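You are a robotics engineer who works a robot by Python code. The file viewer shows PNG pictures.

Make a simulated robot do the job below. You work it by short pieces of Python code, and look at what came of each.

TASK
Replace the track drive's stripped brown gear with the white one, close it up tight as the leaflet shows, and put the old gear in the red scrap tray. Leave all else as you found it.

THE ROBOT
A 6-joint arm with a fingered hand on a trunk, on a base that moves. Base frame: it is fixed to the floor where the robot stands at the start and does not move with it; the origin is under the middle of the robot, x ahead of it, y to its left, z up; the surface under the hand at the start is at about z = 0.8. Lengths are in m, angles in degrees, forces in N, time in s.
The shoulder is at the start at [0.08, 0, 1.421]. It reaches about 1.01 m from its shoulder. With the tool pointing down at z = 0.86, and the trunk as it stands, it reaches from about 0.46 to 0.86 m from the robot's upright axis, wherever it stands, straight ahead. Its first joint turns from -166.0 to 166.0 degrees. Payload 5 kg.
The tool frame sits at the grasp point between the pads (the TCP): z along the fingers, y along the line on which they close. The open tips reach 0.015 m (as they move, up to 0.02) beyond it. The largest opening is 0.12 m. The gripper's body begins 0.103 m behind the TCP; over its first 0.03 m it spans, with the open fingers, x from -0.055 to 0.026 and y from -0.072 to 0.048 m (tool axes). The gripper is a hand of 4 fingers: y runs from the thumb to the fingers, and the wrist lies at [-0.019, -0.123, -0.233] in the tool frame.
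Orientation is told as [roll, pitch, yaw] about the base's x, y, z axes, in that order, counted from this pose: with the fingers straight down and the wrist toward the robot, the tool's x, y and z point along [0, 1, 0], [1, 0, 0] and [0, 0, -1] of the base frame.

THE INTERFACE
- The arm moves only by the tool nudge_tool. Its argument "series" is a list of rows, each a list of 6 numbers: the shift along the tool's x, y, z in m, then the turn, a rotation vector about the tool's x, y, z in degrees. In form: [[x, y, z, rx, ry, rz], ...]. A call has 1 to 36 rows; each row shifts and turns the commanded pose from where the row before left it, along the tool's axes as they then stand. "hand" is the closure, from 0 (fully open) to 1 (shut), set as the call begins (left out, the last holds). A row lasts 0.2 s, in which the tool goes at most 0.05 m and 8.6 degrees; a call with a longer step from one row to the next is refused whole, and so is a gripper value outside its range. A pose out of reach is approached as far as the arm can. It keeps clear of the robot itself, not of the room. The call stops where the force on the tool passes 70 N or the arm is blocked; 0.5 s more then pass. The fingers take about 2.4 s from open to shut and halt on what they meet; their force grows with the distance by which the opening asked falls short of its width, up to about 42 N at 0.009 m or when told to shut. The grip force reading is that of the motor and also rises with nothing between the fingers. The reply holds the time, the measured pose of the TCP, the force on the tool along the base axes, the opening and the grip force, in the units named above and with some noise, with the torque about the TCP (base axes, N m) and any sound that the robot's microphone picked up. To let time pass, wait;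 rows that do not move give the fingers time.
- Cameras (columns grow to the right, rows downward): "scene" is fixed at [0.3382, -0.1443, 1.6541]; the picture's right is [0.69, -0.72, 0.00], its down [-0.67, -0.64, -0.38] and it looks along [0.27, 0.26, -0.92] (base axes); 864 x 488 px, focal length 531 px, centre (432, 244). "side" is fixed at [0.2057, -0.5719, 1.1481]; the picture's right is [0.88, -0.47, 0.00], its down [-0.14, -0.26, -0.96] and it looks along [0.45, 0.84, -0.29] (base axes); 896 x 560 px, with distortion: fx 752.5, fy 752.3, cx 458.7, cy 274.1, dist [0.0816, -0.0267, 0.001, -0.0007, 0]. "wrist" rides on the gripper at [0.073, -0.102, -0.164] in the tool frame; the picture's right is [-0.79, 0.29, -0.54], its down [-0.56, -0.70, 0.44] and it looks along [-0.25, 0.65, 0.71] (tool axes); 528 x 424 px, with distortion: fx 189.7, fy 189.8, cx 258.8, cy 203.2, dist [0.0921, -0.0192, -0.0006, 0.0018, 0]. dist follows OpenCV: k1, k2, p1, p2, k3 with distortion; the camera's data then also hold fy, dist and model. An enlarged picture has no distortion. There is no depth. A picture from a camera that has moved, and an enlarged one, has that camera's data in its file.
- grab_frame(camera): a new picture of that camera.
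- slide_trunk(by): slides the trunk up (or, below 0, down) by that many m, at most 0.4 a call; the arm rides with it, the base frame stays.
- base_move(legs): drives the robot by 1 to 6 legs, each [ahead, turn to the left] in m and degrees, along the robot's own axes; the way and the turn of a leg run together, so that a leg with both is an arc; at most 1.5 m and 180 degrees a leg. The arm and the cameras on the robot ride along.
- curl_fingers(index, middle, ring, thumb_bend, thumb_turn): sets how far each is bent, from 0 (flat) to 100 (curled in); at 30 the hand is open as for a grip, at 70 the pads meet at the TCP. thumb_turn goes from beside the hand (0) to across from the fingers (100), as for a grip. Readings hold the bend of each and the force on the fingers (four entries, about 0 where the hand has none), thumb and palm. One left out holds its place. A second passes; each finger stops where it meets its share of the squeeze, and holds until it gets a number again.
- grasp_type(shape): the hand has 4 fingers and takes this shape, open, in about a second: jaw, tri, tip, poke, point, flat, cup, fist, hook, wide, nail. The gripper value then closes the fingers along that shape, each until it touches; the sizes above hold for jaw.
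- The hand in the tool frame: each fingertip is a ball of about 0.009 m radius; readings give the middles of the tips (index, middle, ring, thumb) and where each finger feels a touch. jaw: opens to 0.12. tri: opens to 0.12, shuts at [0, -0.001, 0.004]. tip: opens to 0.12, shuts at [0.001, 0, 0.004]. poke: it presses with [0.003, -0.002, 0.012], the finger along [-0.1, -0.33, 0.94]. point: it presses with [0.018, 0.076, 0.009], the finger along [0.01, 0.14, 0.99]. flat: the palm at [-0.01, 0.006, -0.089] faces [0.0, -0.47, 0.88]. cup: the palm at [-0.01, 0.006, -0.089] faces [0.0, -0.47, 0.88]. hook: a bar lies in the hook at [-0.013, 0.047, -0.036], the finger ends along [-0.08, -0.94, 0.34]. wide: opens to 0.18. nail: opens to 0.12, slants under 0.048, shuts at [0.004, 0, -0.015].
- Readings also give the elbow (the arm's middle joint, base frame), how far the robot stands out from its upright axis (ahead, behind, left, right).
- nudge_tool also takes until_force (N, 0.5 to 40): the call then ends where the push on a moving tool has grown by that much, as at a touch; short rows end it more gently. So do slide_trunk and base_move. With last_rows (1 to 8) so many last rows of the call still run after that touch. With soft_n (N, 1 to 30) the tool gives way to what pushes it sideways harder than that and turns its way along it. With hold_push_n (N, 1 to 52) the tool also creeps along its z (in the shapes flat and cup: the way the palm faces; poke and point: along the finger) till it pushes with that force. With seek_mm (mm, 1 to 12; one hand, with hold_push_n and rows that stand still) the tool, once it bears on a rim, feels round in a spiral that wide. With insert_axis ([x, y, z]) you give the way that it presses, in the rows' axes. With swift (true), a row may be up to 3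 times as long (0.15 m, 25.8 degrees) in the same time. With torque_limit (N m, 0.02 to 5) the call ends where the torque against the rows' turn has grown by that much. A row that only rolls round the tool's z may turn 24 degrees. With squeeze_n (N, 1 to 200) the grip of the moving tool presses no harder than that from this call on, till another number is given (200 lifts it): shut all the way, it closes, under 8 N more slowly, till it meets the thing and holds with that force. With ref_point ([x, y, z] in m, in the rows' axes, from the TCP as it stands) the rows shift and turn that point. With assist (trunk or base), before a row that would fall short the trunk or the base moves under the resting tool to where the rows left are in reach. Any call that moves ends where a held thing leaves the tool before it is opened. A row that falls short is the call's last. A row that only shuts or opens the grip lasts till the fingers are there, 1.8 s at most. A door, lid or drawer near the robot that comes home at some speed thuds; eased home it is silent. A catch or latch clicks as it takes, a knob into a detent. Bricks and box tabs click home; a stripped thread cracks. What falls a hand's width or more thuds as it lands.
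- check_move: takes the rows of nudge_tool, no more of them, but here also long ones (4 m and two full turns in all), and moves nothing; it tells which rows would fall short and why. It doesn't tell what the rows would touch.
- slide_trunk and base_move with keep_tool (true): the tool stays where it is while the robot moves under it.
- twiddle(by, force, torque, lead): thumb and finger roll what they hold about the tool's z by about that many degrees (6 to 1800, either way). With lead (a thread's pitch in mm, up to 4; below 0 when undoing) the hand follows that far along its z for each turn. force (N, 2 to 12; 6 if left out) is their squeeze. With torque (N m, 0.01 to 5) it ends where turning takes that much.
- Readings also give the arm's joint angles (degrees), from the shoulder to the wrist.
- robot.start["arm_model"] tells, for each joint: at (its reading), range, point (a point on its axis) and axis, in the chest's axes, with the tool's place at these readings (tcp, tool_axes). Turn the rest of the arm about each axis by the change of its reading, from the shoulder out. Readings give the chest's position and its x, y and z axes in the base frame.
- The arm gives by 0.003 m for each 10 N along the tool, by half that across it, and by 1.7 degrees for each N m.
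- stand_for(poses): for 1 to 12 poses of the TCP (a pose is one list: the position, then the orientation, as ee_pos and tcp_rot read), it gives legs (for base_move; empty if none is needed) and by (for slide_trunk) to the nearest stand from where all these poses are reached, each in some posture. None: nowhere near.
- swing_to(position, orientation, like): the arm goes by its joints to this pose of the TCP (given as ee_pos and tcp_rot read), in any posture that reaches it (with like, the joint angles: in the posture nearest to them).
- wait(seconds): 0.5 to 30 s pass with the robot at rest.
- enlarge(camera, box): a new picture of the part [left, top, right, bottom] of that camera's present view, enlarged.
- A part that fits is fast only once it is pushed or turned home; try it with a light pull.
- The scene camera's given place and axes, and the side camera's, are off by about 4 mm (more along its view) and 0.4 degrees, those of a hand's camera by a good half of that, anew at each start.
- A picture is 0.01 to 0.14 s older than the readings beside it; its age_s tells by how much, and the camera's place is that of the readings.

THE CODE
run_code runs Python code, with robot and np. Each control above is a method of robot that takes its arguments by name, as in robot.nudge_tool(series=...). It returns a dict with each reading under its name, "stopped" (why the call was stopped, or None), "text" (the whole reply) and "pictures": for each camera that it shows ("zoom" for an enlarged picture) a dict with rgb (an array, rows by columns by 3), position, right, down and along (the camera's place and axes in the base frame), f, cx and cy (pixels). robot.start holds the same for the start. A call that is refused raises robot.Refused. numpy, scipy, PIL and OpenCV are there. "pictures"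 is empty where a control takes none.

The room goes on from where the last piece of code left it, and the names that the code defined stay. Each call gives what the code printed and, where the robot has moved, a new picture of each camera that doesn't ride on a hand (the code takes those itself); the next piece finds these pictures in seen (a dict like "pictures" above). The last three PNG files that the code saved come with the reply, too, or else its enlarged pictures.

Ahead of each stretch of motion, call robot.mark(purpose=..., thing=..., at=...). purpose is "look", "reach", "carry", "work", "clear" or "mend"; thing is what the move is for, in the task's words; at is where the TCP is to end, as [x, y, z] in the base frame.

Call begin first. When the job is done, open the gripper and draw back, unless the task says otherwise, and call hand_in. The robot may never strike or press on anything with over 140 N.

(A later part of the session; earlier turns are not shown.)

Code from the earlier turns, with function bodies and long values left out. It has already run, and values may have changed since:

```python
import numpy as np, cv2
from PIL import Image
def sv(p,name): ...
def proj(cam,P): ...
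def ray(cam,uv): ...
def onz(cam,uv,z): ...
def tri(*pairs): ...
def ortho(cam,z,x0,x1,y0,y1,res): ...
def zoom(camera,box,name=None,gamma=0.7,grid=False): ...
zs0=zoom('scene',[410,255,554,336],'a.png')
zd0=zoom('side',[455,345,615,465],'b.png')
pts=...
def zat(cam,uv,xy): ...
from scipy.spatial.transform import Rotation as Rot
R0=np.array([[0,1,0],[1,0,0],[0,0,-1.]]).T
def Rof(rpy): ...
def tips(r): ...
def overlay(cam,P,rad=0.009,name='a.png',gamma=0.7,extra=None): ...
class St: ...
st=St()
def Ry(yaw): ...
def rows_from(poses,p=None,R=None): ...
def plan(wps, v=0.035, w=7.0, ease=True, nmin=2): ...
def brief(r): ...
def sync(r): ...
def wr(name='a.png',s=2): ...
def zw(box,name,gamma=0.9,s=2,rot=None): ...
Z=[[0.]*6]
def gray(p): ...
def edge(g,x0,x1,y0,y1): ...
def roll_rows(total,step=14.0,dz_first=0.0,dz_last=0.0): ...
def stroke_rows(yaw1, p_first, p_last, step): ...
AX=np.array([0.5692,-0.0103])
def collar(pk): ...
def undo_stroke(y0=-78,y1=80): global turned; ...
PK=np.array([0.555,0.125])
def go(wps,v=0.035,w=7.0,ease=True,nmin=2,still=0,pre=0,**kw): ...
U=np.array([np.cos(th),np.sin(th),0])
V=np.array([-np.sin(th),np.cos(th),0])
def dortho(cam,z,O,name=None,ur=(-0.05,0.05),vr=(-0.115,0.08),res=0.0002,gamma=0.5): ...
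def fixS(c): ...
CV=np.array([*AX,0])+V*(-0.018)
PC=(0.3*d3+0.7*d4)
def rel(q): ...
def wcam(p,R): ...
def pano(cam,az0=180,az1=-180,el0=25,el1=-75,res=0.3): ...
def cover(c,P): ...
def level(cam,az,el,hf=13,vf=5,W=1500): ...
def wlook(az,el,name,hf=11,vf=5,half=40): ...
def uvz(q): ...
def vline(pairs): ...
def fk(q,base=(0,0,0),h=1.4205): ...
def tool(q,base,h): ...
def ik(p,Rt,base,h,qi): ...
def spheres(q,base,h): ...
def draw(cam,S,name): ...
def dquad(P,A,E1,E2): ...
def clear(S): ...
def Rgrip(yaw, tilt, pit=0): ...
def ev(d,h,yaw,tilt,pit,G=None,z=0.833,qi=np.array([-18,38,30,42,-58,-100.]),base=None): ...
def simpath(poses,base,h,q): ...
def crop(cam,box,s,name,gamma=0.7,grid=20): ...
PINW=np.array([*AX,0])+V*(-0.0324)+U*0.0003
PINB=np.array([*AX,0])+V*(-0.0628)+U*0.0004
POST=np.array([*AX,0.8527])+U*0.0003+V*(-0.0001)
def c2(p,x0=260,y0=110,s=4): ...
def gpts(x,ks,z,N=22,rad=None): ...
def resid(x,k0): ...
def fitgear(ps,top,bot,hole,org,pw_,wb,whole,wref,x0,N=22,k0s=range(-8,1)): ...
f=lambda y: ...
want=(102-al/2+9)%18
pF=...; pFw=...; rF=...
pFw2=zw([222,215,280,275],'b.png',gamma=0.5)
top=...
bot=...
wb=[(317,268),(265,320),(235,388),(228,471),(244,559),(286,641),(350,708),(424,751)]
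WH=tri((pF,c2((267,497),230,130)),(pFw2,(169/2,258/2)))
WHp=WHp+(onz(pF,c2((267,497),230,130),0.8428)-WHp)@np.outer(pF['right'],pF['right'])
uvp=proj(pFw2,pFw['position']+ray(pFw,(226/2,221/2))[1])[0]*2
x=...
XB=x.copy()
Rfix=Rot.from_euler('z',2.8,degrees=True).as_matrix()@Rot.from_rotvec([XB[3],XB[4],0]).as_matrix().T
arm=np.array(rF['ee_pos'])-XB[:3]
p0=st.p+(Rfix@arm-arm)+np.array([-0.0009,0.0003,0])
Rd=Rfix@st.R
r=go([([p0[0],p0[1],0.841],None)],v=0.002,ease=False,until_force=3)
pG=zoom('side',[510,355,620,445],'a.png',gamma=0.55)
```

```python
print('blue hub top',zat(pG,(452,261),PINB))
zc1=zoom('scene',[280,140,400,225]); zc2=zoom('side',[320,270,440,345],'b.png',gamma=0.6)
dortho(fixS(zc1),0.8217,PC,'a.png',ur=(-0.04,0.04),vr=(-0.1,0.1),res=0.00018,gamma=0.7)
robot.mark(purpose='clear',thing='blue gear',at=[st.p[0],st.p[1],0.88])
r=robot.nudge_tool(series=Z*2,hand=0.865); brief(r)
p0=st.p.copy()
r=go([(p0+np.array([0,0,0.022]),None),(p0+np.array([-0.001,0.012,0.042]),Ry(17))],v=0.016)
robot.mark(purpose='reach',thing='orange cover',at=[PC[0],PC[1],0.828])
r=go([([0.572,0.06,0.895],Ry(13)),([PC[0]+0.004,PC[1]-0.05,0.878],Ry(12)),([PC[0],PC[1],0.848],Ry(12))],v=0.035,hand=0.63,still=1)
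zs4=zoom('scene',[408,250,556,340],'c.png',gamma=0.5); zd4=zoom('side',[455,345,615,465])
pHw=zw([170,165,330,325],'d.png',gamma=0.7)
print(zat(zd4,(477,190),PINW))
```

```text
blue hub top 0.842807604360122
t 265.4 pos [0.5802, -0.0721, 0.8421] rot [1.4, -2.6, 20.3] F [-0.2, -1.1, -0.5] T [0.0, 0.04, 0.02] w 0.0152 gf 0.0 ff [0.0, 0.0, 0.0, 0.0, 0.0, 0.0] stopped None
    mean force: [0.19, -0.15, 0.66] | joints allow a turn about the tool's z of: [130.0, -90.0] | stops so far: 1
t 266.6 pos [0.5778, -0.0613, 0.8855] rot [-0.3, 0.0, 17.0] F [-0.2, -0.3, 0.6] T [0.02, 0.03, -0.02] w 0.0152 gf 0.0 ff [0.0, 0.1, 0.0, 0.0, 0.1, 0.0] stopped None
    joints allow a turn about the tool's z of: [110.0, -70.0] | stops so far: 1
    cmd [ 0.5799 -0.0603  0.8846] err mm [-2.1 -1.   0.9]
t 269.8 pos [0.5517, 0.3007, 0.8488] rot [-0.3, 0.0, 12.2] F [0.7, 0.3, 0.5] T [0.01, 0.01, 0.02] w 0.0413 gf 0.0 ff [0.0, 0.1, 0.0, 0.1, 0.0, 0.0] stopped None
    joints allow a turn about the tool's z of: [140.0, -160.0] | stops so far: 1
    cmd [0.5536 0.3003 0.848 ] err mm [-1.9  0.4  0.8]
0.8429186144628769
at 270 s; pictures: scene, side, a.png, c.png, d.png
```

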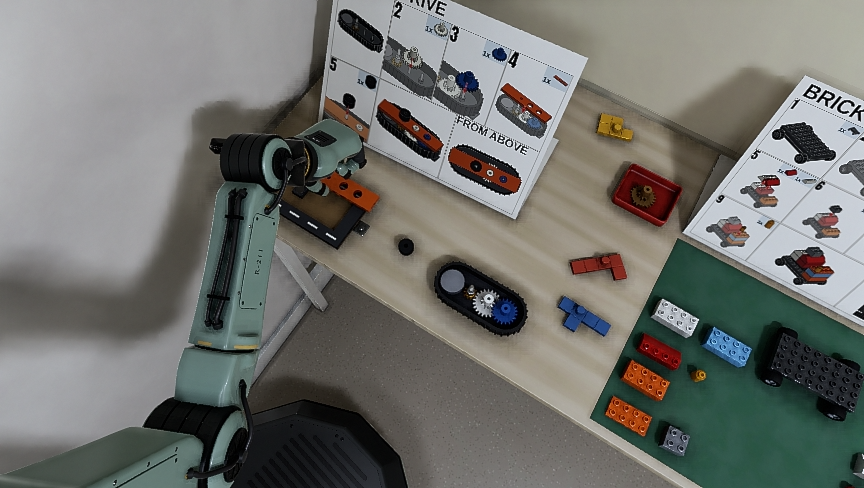

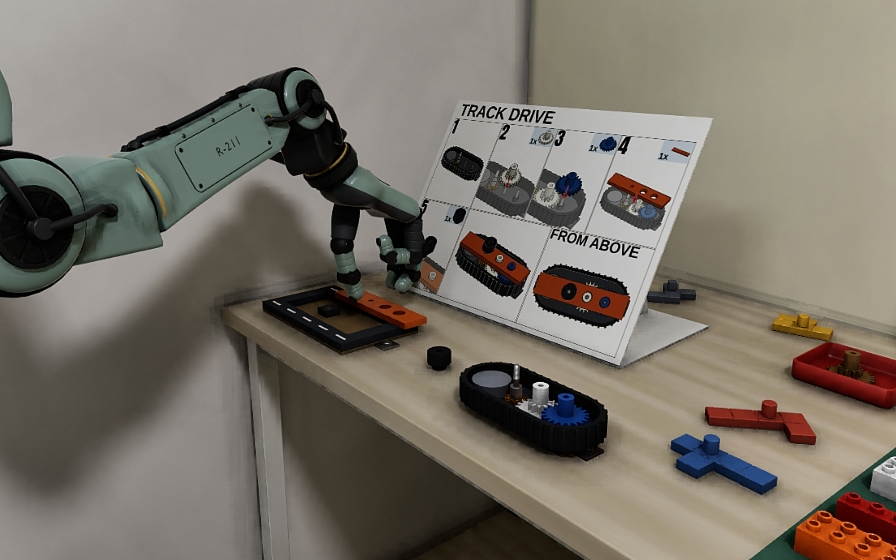

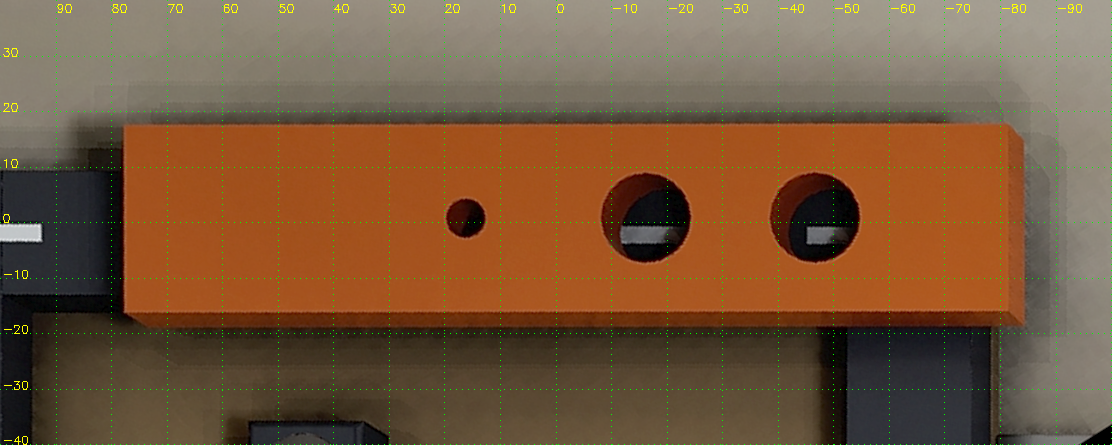

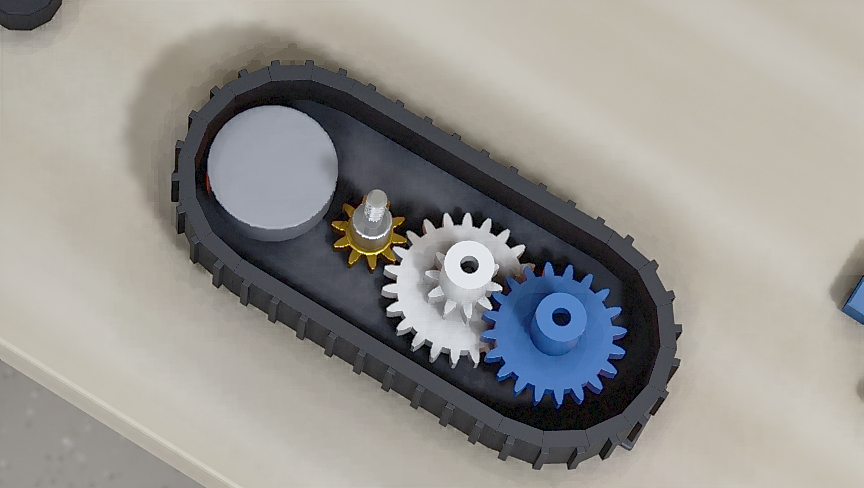

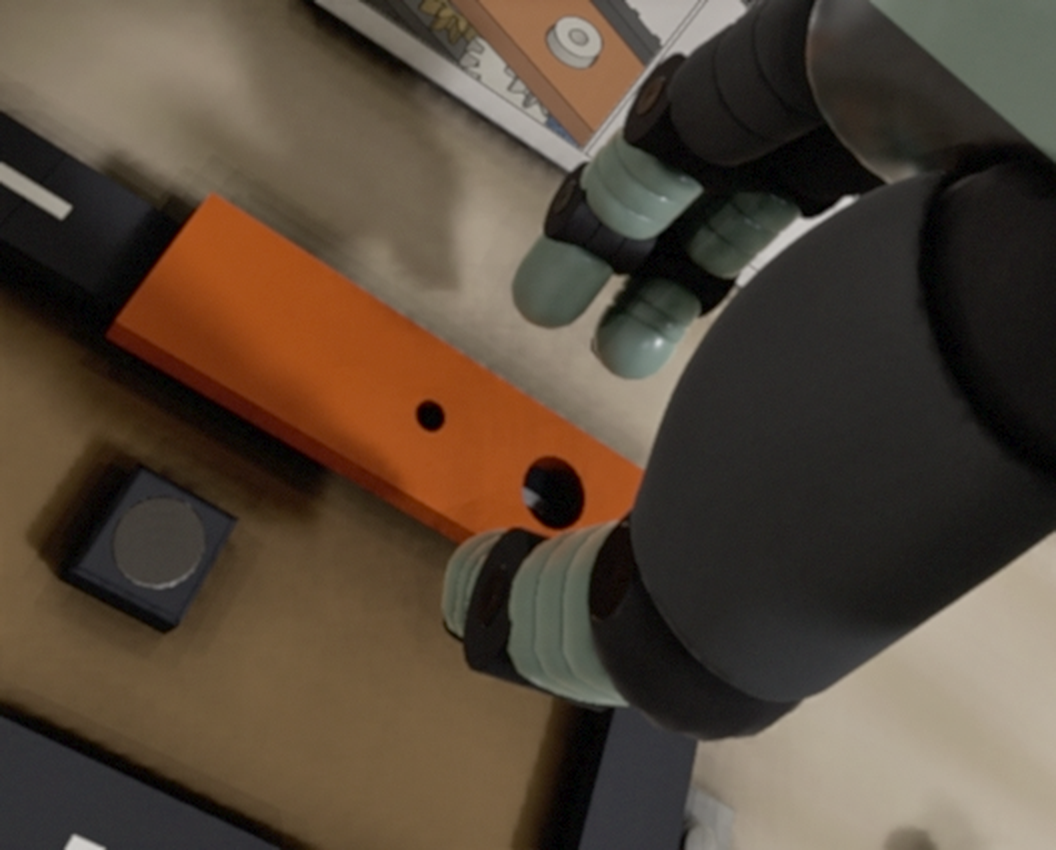

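```python
h1=onz(pHw,(430/2,415/2),0.8217); h2=onz(pHw,(553/2,492/2),0.8217); print(h1,h2,PC+V*0.0165+U*0.0008)
CG=(h1+PC+V*0.0165+U*0.0008)/2-V*0.018
r=go([([CG[0],CG[1],0.838],None),([CG[0],CG[1],0.8275],None)],v=0.004,ease=False,until_force=3,still=1)
if not r['stopped']:
    r=robot.nudge_tool(series=Z*4,hand=1.0,squeeze_n=9); brief(r); print(r['fingertips']); rc0=r
    robot.mark(purpose='carry',thing='orange cover back onto the drive',at=[CV[0],CV[1],0.845])
    r=go([([CG[0],CG[1],0.848],None),([CG[0]+0.004,CG[1]-0.05,0.882],None),([CV[0]-0.003,CV[1]+0.04,0.893],None),([CV[0],CV[1],0.882],None)],v=0.026)
    r=go([([CV[0],CV[1],0.8735],None)],v=0.002,ease=False,still=1); rI=r; print(r['fingertips'])
    pI=zoom('side',[450,305,620,435],'a.png',gamma=0.6)
    pIw=zw([165,170,305,290],'b.png',gamma=0.6)
```

```text
[0.54985977 0.31772546 0.8217    ] [0.55655737 0.28582037 0.8217    ] [0.55094786 0.3165874  0.81375165]
t 271.4 pos [0.553, 0.2994, 0.8266] rot [-0.3, 0.0, 12.2] F [0.1, 0.6, 0.9] T [-0.01, 0.0, 0.0] w 0.0413 gf 0.0 ff [0.1, 0.1, 0.0, 0.0, 0.0, 0.0] stopped None
    joints allow a turn about the tool's z of: [120.0, -150.0] | stops so far: 1
    cmd [0.5541 0.2995 0.8275] err mm [-1.1 -0.1 -0.9]
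t 273.1 pos [0.553, 0.2994, 0.8269] rot [-0.3, 0.0, 12.2] F [-0.3, -0.1, 0.5] T [0.0, 0.0, 0.01] w 0.0286 gf 9.4 ff [5.3, 3.6, 0.0, 0.0, 8.6, 0.1] stopped None
    mean force: [0.14, 0.14, 0.24] | touch: [[0.0111, 0.0154, 0.0049], [-0.0105, 0.016, 0.0035], -, [-0.0008, -0.0187, 0.0047]] | joints allow a turn about the tool's z of: [120.0, -150.0] | stops so far: 1
[[0.0112, 0.0215, 0.0057], [-0.011, 0.0238, 0.005], [-0.0325, -0.0075, -0.0734], [-0.0003, -0.0264, 0.0028]]
t 277.1 pos [0.5713, -0.0278, 0.8808] rot [-0.2, -0.1, 12.2] F [-0.3, -0.6, -0.5] T [0.01, 0.0, -0.04] w 0.0286 gf 8.8 ff [5.3, 3.2, 0.0, 0.0, 7.9, 0.0] stopped None
    touch: [[0.0107, 0.015, 0.005], [-0.0116, 0.0159, 0.0048], -, [-0.0001, -0.0191, 0.0063]] | joints allow a turn about the tool's z of: [100.0, -80.0] | stops so far: 1
    cmd [ 0.5729 -0.0279  0.882 ] err mm [-1.6  0.1 -1.2]
t 278.7 pos [0.5713, -0.0276, 0.8739] rot [-0.3, -0.1, 12.2] F [-0.6, -0.2, -0.9] T [0.0, -0.01, -0.01] w 0.0286 gf 9.1 ff [5.2, 3.0, 0.0, 0.0, 7.9, 0.0] stopped None
    touch: [[0.0112, 0.0152, 0.0051], [-0.0106, 0.0162, 0.0053], -, [0.0002, -0.0186, 0.0063]] | joints allow a turn about the tool's z of: [110.0, -80.0] | stops so far: 1
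    cmd [ 0.5729 -0.0279  0.8735] err mm [-1.6  0.3  0.4]
[[0.0112, 0.0215, 0.0057], [-0.011, 0.0238, 0.005], [-0.0339, -0.0055, -0.078], [-0.0003, -0.0264, 0.0028]]
at 279 s; pictures: scene, side, a.png, b.png
```

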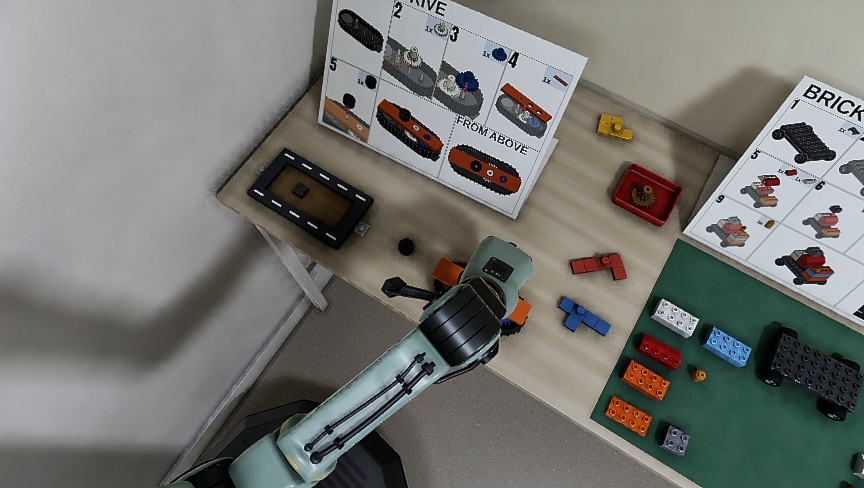

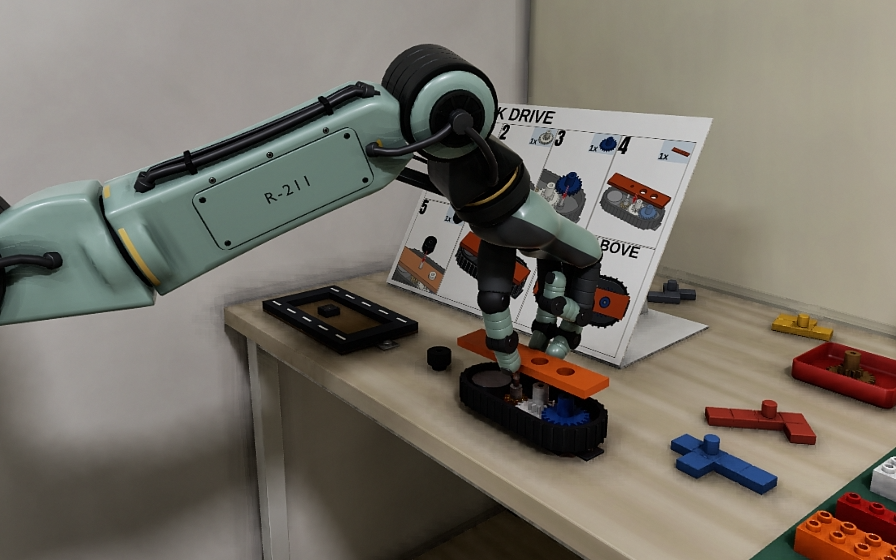

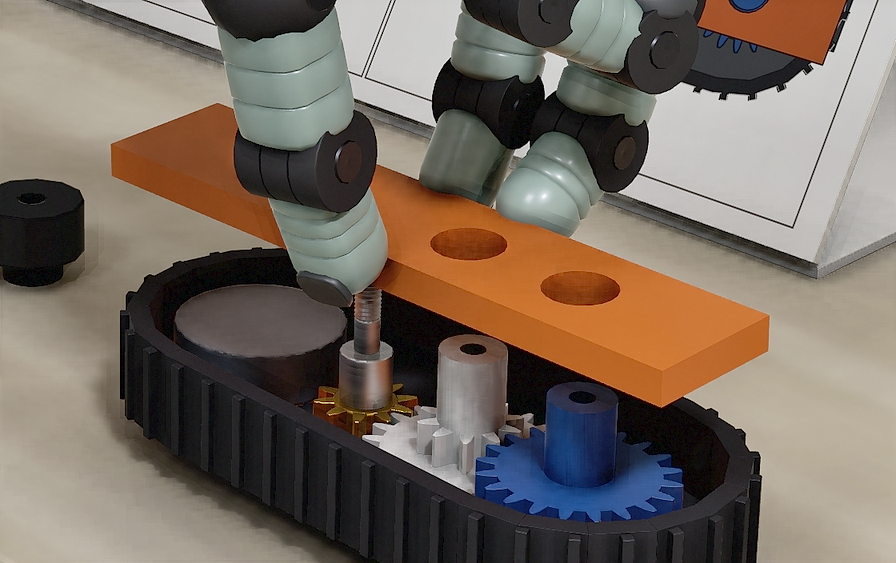

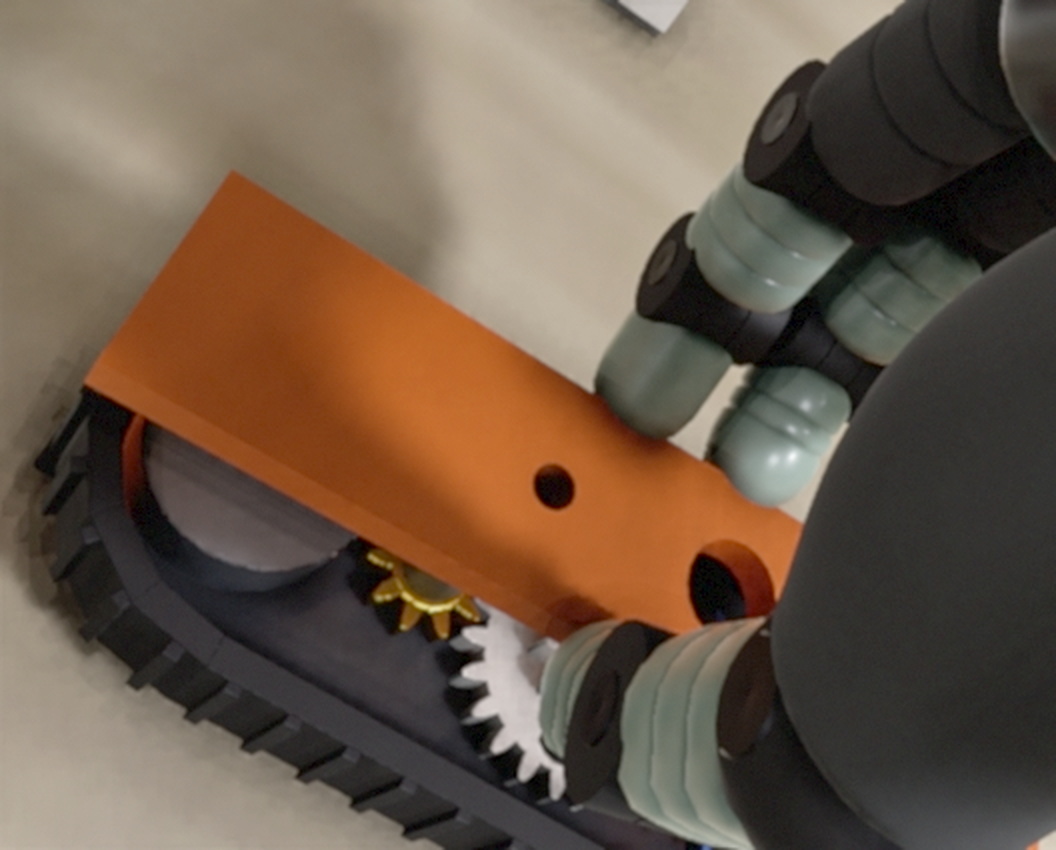

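```python
pIs=zoom('scene',[410,250,554,331],'a.png',gamma=0.7)
ims=[crop(pI,b,5,None,gamma=0.6,grid=10) for b in [(90,130,150,190),(190,80,250,140),(635,355,695,415),(740,300,800,360)]]
im2=[crop(pI,b,5,None,gamma=0.6,grid=10) for b in [(410,215,530,275),(520,258,640,318)]]
Image.fromarray(np.vstack([np.hstack(ims),np.hstack(im2)])).save('b.png')
```

```text
at 279 s; pictures: a.png, b.png
```

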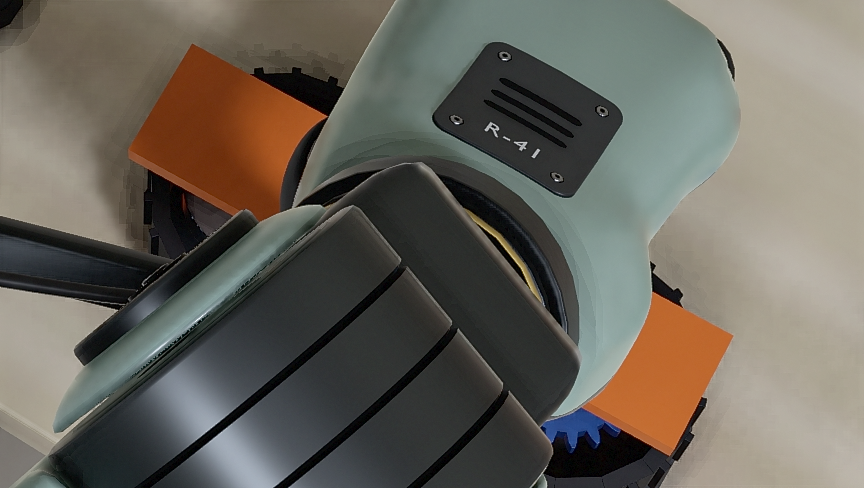

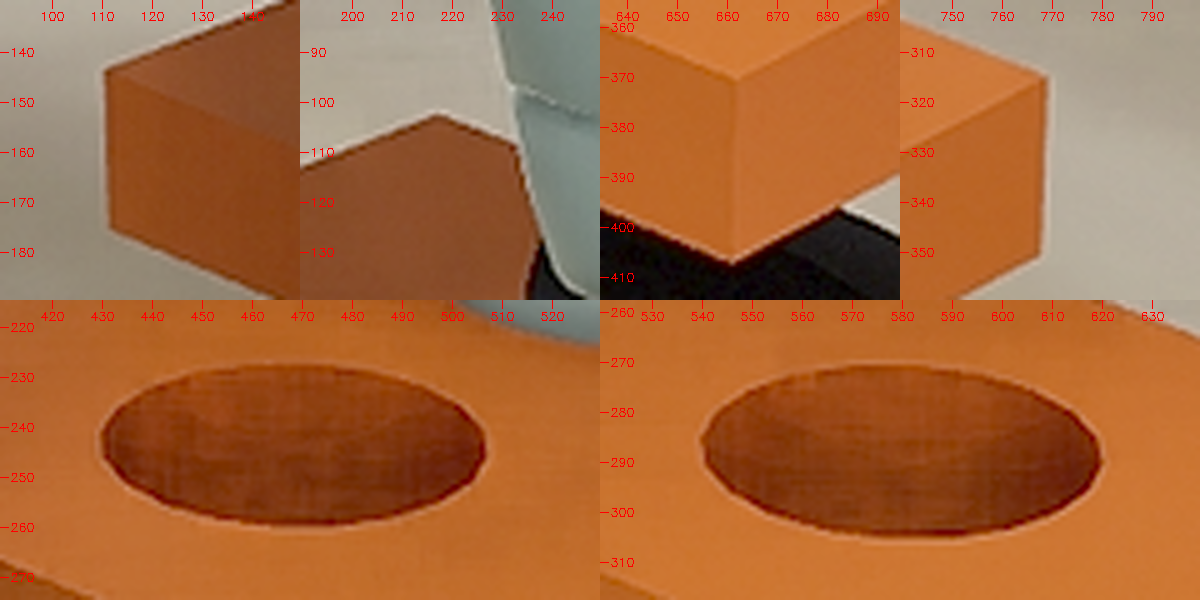

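```python
cn=['c_farL','c_nearL','c_nearR','c_farR']
A0=np.array([tri((fixS(zs0),pts[k][0]),(zd0,pts[k][1]))[0] for k in cn])
now={'c_farL':((192.5,44),(217.5,103)),'c_nearL':((128.5,149),(111,144.5)),'c_nearR':((668,447),(662.5,370.5)),'c_farR':((733,336),(769.5,315.5))}
def corners(ps,pd,now):
    out=[]
    for k in cn:
        q,e=tri((fixS(ps),now[k][0]),(pd,now[k][1])); out.append(q); print(k,rel(q),e)
    return np.array(out)
for a_ in A0: print(rel(a_))
A1=corners(pIs,pI,now)
Rk,_=Rot.align_vectors(A1-A1.mean(0),A0-A0.mean(0)); rv=np.degrees(Rk.as_rotvec()); print('rot about U,V,z',(rv@U).round(2),(rv@V).round(2),rv[2].round(2))
# where the small hole's lower mouth is now
hole0=np.array([POST[0],POST[1],0.831]); hole1=Rk.apply(hole0-A0.mean(0))+A1.mean(0); print('hole',rel(hole1),'post',rel(POST))
for nm,uv,pin in [('white',(468.5,243.5),PINW),('blue',(580,288),PINB)]:
    c_=Rk.apply(np.array([pin[0],pin[1],0.839])-A0.mean(0))+A1.mean(0); print(nm,proj(pI,c_),uv,rel(c_))
print('hubs',rel(tri((fixS(zs4),(469,264.5)),(pI,(472.5,348.5)))[0]),rel(tri((fixS(zs4),(562,317)),(pI,(582.5,397)))[0]))
```

```text
(np.float64(16.98), np.float64(61.09), np.float64(0.8391))
(np.float64(-16.92), np.float64(61.11), np.float64(0.8391))
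(np.float64(-15.94), np.float64(-97.05), np.float64(0.8376))
(np.float64(17.11), np.float64(-97.99), np.float64(0.8384))
c_farL (np.float64(12.04), np.float64(62.95), np.float64(0.8681)) [0.02, 0.02]
c_nearL (np.float64(-21.38), np.float64(62.11), np.float64(0.8665)) [0.14, 0.14]
c_nearR (np.float64(-15.2), np.float64(-95.99), np.float64(0.8657)) [1.29, 1.29]
c_farR (np.float64(18.03), np.float64(-95.99), np.float64(0.8676)) [0.81, 0.81]
rot about U,V,z -0.11 -2.39 1.96
hole (np.float64(-1.94), np.float64(1.36), np.float64(0.8594)) post (np.float64(0.3), np.float64(-0.1), np.float64(0.8527))
white [[465.96803918 242.56200598]] (468.5, 243.5) (np.float64(-1.17), np.float64(-30.91), np.float64(0.8675))
blue [[576.37947744 286.10332521]] (580, 288) (np.float64(-0.03), np.float64(-61.29), np.float64(0.8675))
hubs (np.float64(-0.05), np.float64(-32.38), np.float64(0.8429)) (np.float64(0.63), np.float64(-63.17), np.float64(0.8428))
at 279 s; pictures: none, as the robot has not moved
```

```python
robot.mark(purpose='work',thing='orange cover: fit it over the post and hubs',at=[CV[0],CV[1],0.845])
O=np.array([*AX,0])
hole=O+U*(-0.00185)+V*(0.0013)+np.array([0,0,0.8592])
Rfix=Rot.from_euler('z',-2.05,degrees=True).as_matrix()@Rot.from_rotvec(V*2.5,degrees=True).as_matrix()
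arm=np.array(rI['ee_pos'])-hole
p0=st.p+(Rfix@arm-arm)+np.r_[(POST-hole)[:2],0]; Rd=Rfix@st.R; print(p0,st.p)
r=go([(p0+np.array([0,0,-0.003]),Rd)],v=0.0015,w=1.2,ease=False)
r=go([(p0+np.array([0,0,-0.0135]),Rd)],v=0.002,ease=False,until_force=3,still=1); rJ=r
pJ=zoom('side',[450,315,620,445],'a.png',gamma=0.6); pJs=zoom('scene',[410,250,554,331],'b.png',gamma=0.7)
pJw=zw([195,195,295,285],'c.png',gamma=0.6)
```

```text
[ 0.57531452 -0.02885619  0.87347261] [ 0.57294241 -0.02790666  0.8735    ]
t 279.7 pos [0.5759, -0.0284, 0.869] rot [0.1, 2.3, 10.1] F [-0.1, 0.2, -1.0] T [0.06, 0.01, 0.01] w 0.0286 gf 8.6 ff [5.4, 3.2, 0.0, 0.1, 7.9, 0.0] stopped None
    touch: [[0.0109, 0.0148, 0.0054], [-0.0105, 0.0159, 0.0046], -, [0.0006, -0.0194, 0.0068]] | joints allow a turn about the tool's z of: [100.0, -90.0] | stops so far: 1
    cmd [ 0.5753 -0.0289  0.8705] err mm [ 0.6  0.5 -1.5]
t 281.2 pos [0.5746, -0.027, 0.8605] rot [0.1, 2.3, 10.1] F [-0.7, -0.4, -1.1] T [0.04, 0.02, 0.0] w 0.0286 gf 8.9 ff [5.1, 3.1, 0.0, 0.0, 7.8, 0.0] stopped None
    touch: [[0.0105, 0.015, 0.0043], [-0.011, 0.0159, 0.005], -, [0.0008, -0.0191, 0.0064]] | joints allow a turn about the tool's z of: [110.0, -90.0] | stops so far: 1
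    cmd [ 0.5753 -0.0289  0.86  ] err mm [-0.7  1.9  0.5]
at 281 s; pictures: scene, side, a.png, b.png, c.png
```

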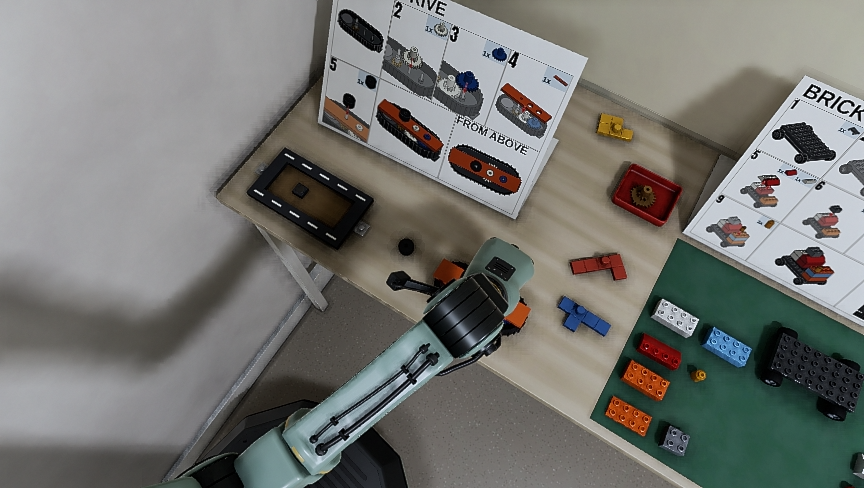

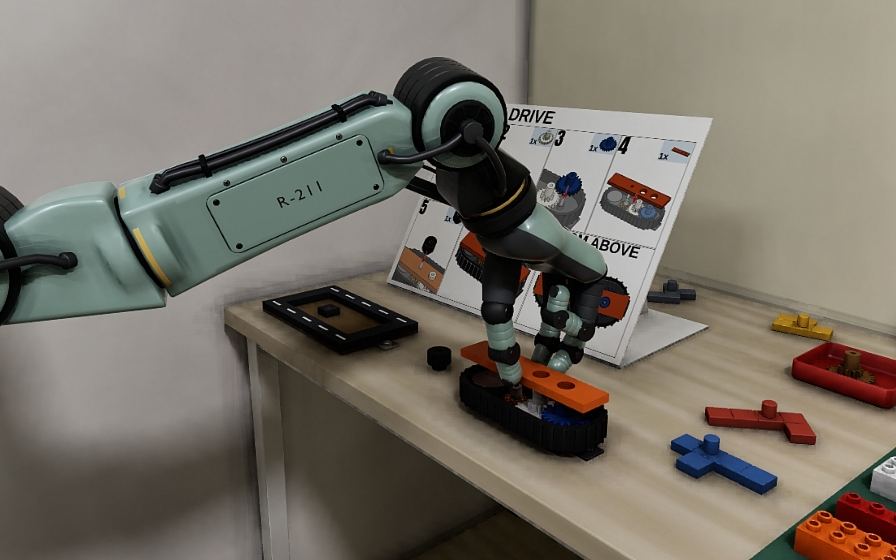

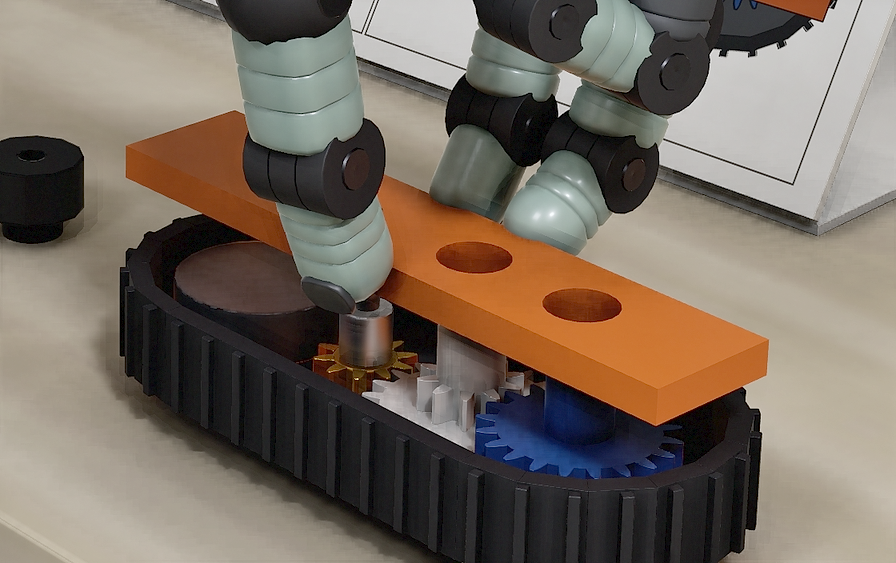

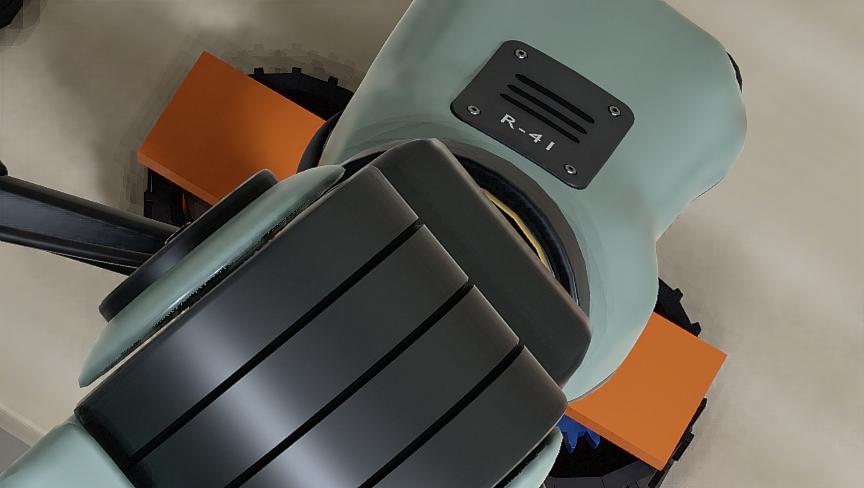

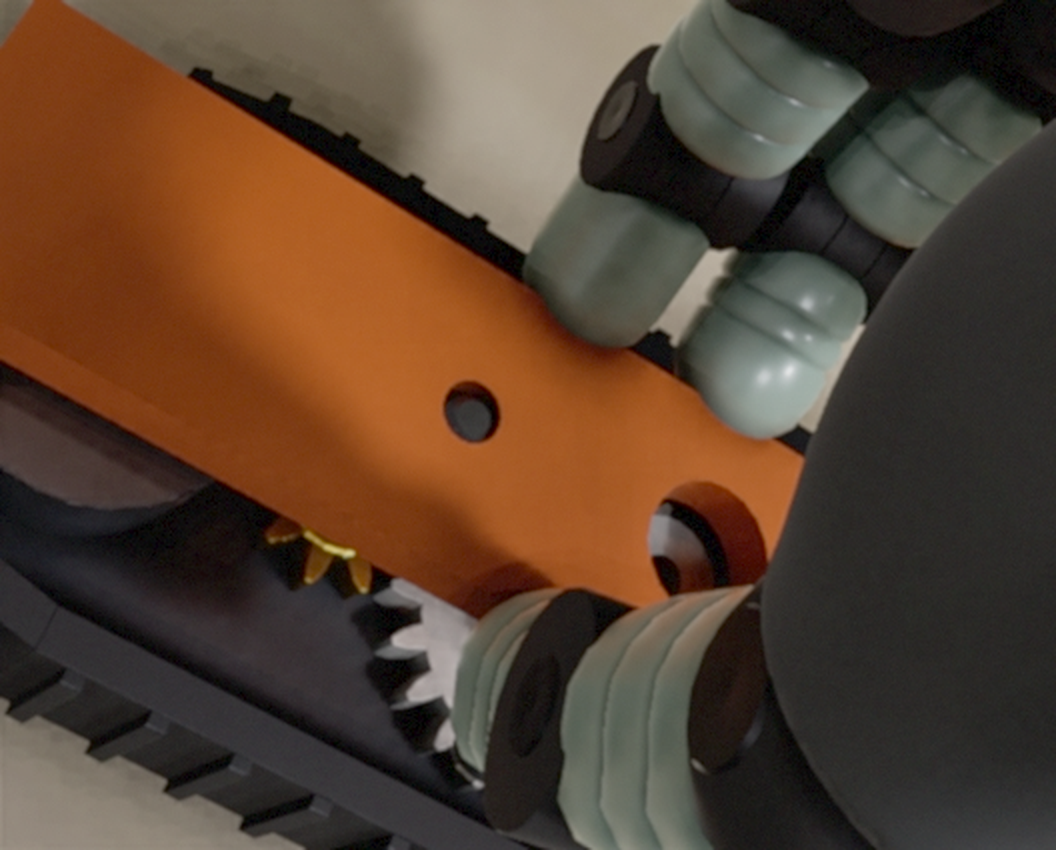

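```python
now={'c_farL':((204,51),(235,111)),'c_nearL':((137.5,153.5),(126,145)),'c_nearR':((663,459),(658,388)),'c_farR':((727,354),(769,339))}
A2=corners(pJs,pJ,now); zt_=A2[:,2].mean()
hubW=O+U*(-0.00005)+V*(-0.03238); hubB=O+U*0.00063+V*(-0.06317)
for uv,hb_ in [((474,257),hubW),((582,305),hubB)]:
    e=proj(pJ,[hb_[0],hb_[1],zt_])[0]; print(e,uv,'mm right',(uv[0]-e[0])/4.8)
r=go([([st.p[0],st.p[1],0.8425],None)],v=0.002,ease=False,until_force=3); rK=r
pK=zoom('side',[455,325,615,445],'a.png',gamma=0.6)
```

```text
c_farL (np.float64(16.69), np.float64(61.8), np.float64(0.8542)) [0.07, 0.07]
c_nearL (np.float64(-17.61), np.float64(61.45), np.float64(0.8548)) [0.06, 0.06]
c_nearR (np.float64(-15.17), np.float64(-96.24), np.float64(0.8528)) [0.78, 0.78]
c_farR (np.float64(17.78), np.float64(-97.12), np.float64(0.8534)) [0.77, 0.77]
[472.61664786 259.09305002] (474, 257) mm right 0.28819836230801127
[582.68963069 305.98325285] (582, 305) mm right -0.1436730613792747
t 283.5 pos [0.5755, -0.0286, 0.8435] rot [0.1, 2.2, 10.1] F [0.7, 0.5, 2.6] T [-0.03, 0.01, 0.02] w 0.0286 gf 9.5 ff [5.5, 3.4, 0.0, 0.1, 8.8, 0.0] stopped None
    touch: [[0.0107, 0.0147, 0.0048], [-0.0111, 0.0158, 0.0053], -, [0.0005, -0.019, 0.0057]] | joints allow a turn about the tool's z of: [110.0, -100.0] | stops so far: 1
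    cmd [ 0.5753 -0.0289  0.8425] err mm [0.2 0.3 1. ]
at 283 s; pictures: scene, side, a.png
```

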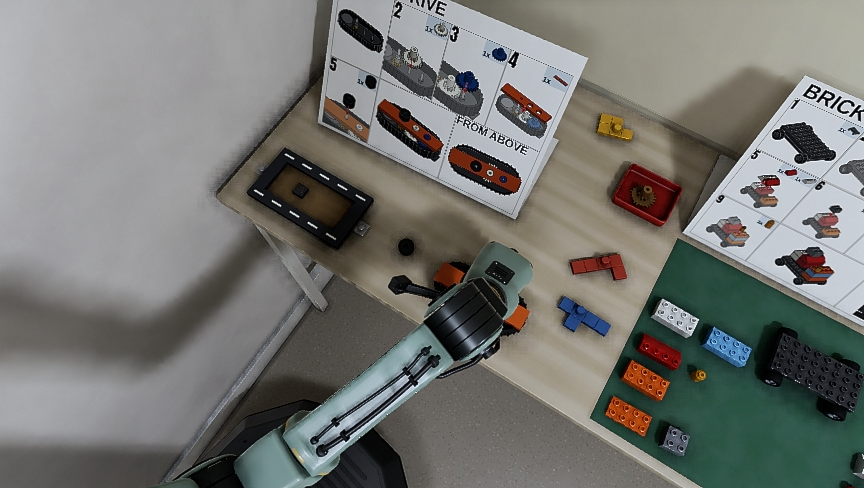

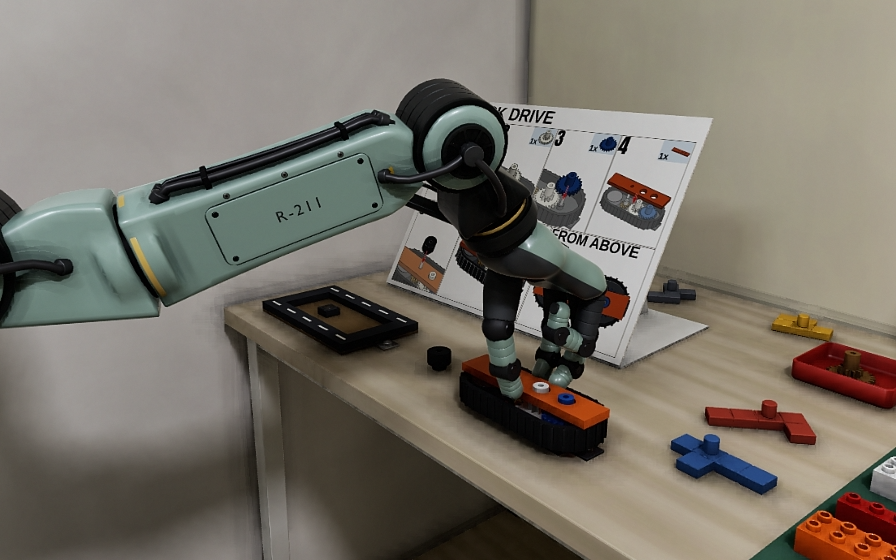

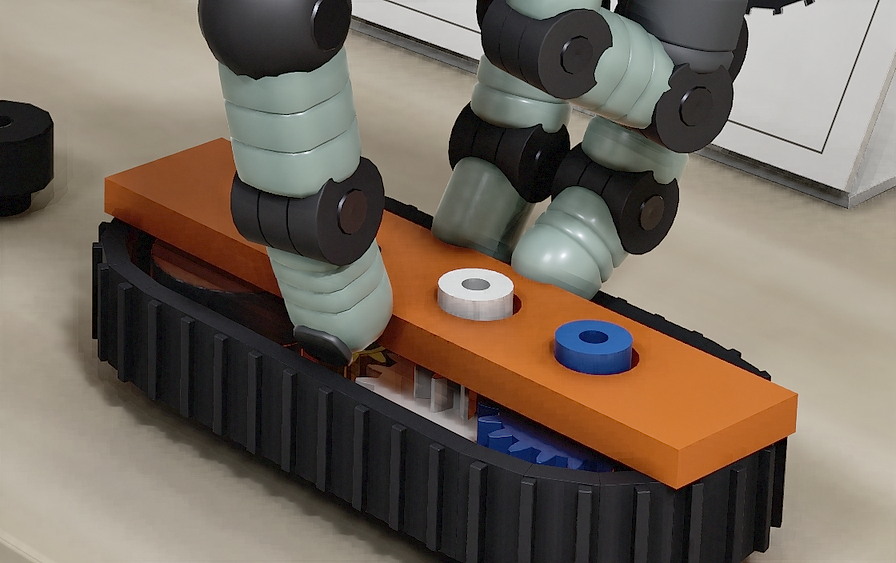

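```python
zk=zoom('scene',[375,215,447,275],'c.png',gamma=0.45)
robot.mark(purpose='clear',thing='orange cover',at=[st.p[0],st.p[1],0.88])
p0=st.p.copy()
r=go([(p0+np.array([0,0,0.0025]),None)],v=0.001,ease=False,nmin=3,hand=0.70,still=1)
r=go([(p0+np.array([0,0,0.022]),None),(p0+np.array([-0.003,0.015,0.040]),Ry(12))],v=0.016)
robot.mark(purpose='reach',thing='black knob',at=[PK[0],PK[1],0.8205])
r=go([([PK[0]+0.003,PK[1]-0.03,0.876],Ry(12)),([PK[0],PK[1],0.845],Ry(12))],v=0.028,still=1,hand=0.69)
pLw=zw([200,205,290,285],'b.png',gamma=0.5)
pL=zoom('side',[455,345,615,465],'a.png',gamma=0.6); pLk=zoom('side',[400,325,480,385])
```

```text
t 285.6 pos [0.5743, -0.0283, 0.8466] rot [-0.2, 2.6, 9.7] F [-2.3, -0.6, 1.4] T [0.01, -0.04, 0.0] w 0.0374 gf 0.0 ff [1.4, 0.7, 0.0, 0.0, 0.0, 0.0] stopped None
    touch: [[0.0063, 0.0296, 0.0125], [-0.011, 0.0302, 0.0131], -, -] | joints allow a turn about the tool's z of: [110.0, -100.0] | stops so far: 1
    cmd [ 0.5753 -0.0289  0.845 ] err mm [-1.   0.6  1.6]
t 286.9 pos [0.5719, -0.0136, 0.8842] rot [0.1, -0.1, 12.0] F [0.6, -0.4, -0.3] T [-0.01, -0.03, 0.0] w 0.0368 gf 0.1 ff [0.0, 0.0, 0.0, 0.1, 0.0, 0.1] stopped None
    joints allow a turn about the tool's z of: [100.0, -80.0] | stops so far: 1
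    cmd [ 0.5723 -0.0139  0.8825] err mm [-0.4  0.3  1.7]
t 288.7 pos [0.5538, 0.1249, 0.8461] rot [0.0, 0.0, 12.0] F [-0.5, 0.4, 0.0] T [0.0, -0.02, 0.03] w 0.0372 gf 0.0 ff [0.1, 0.1, 0.1, 0.1, 0.0, 0.0] stopped None
    joints allow a turn about the tool's z of: [100.0, -110.0] | stops so far: 1
    cmd [0.555 0.125 0.845] err mm [-1.2 -0.1  1.1]
at 289 s; pictures: scene, side, c.png, b.png, a.png
```

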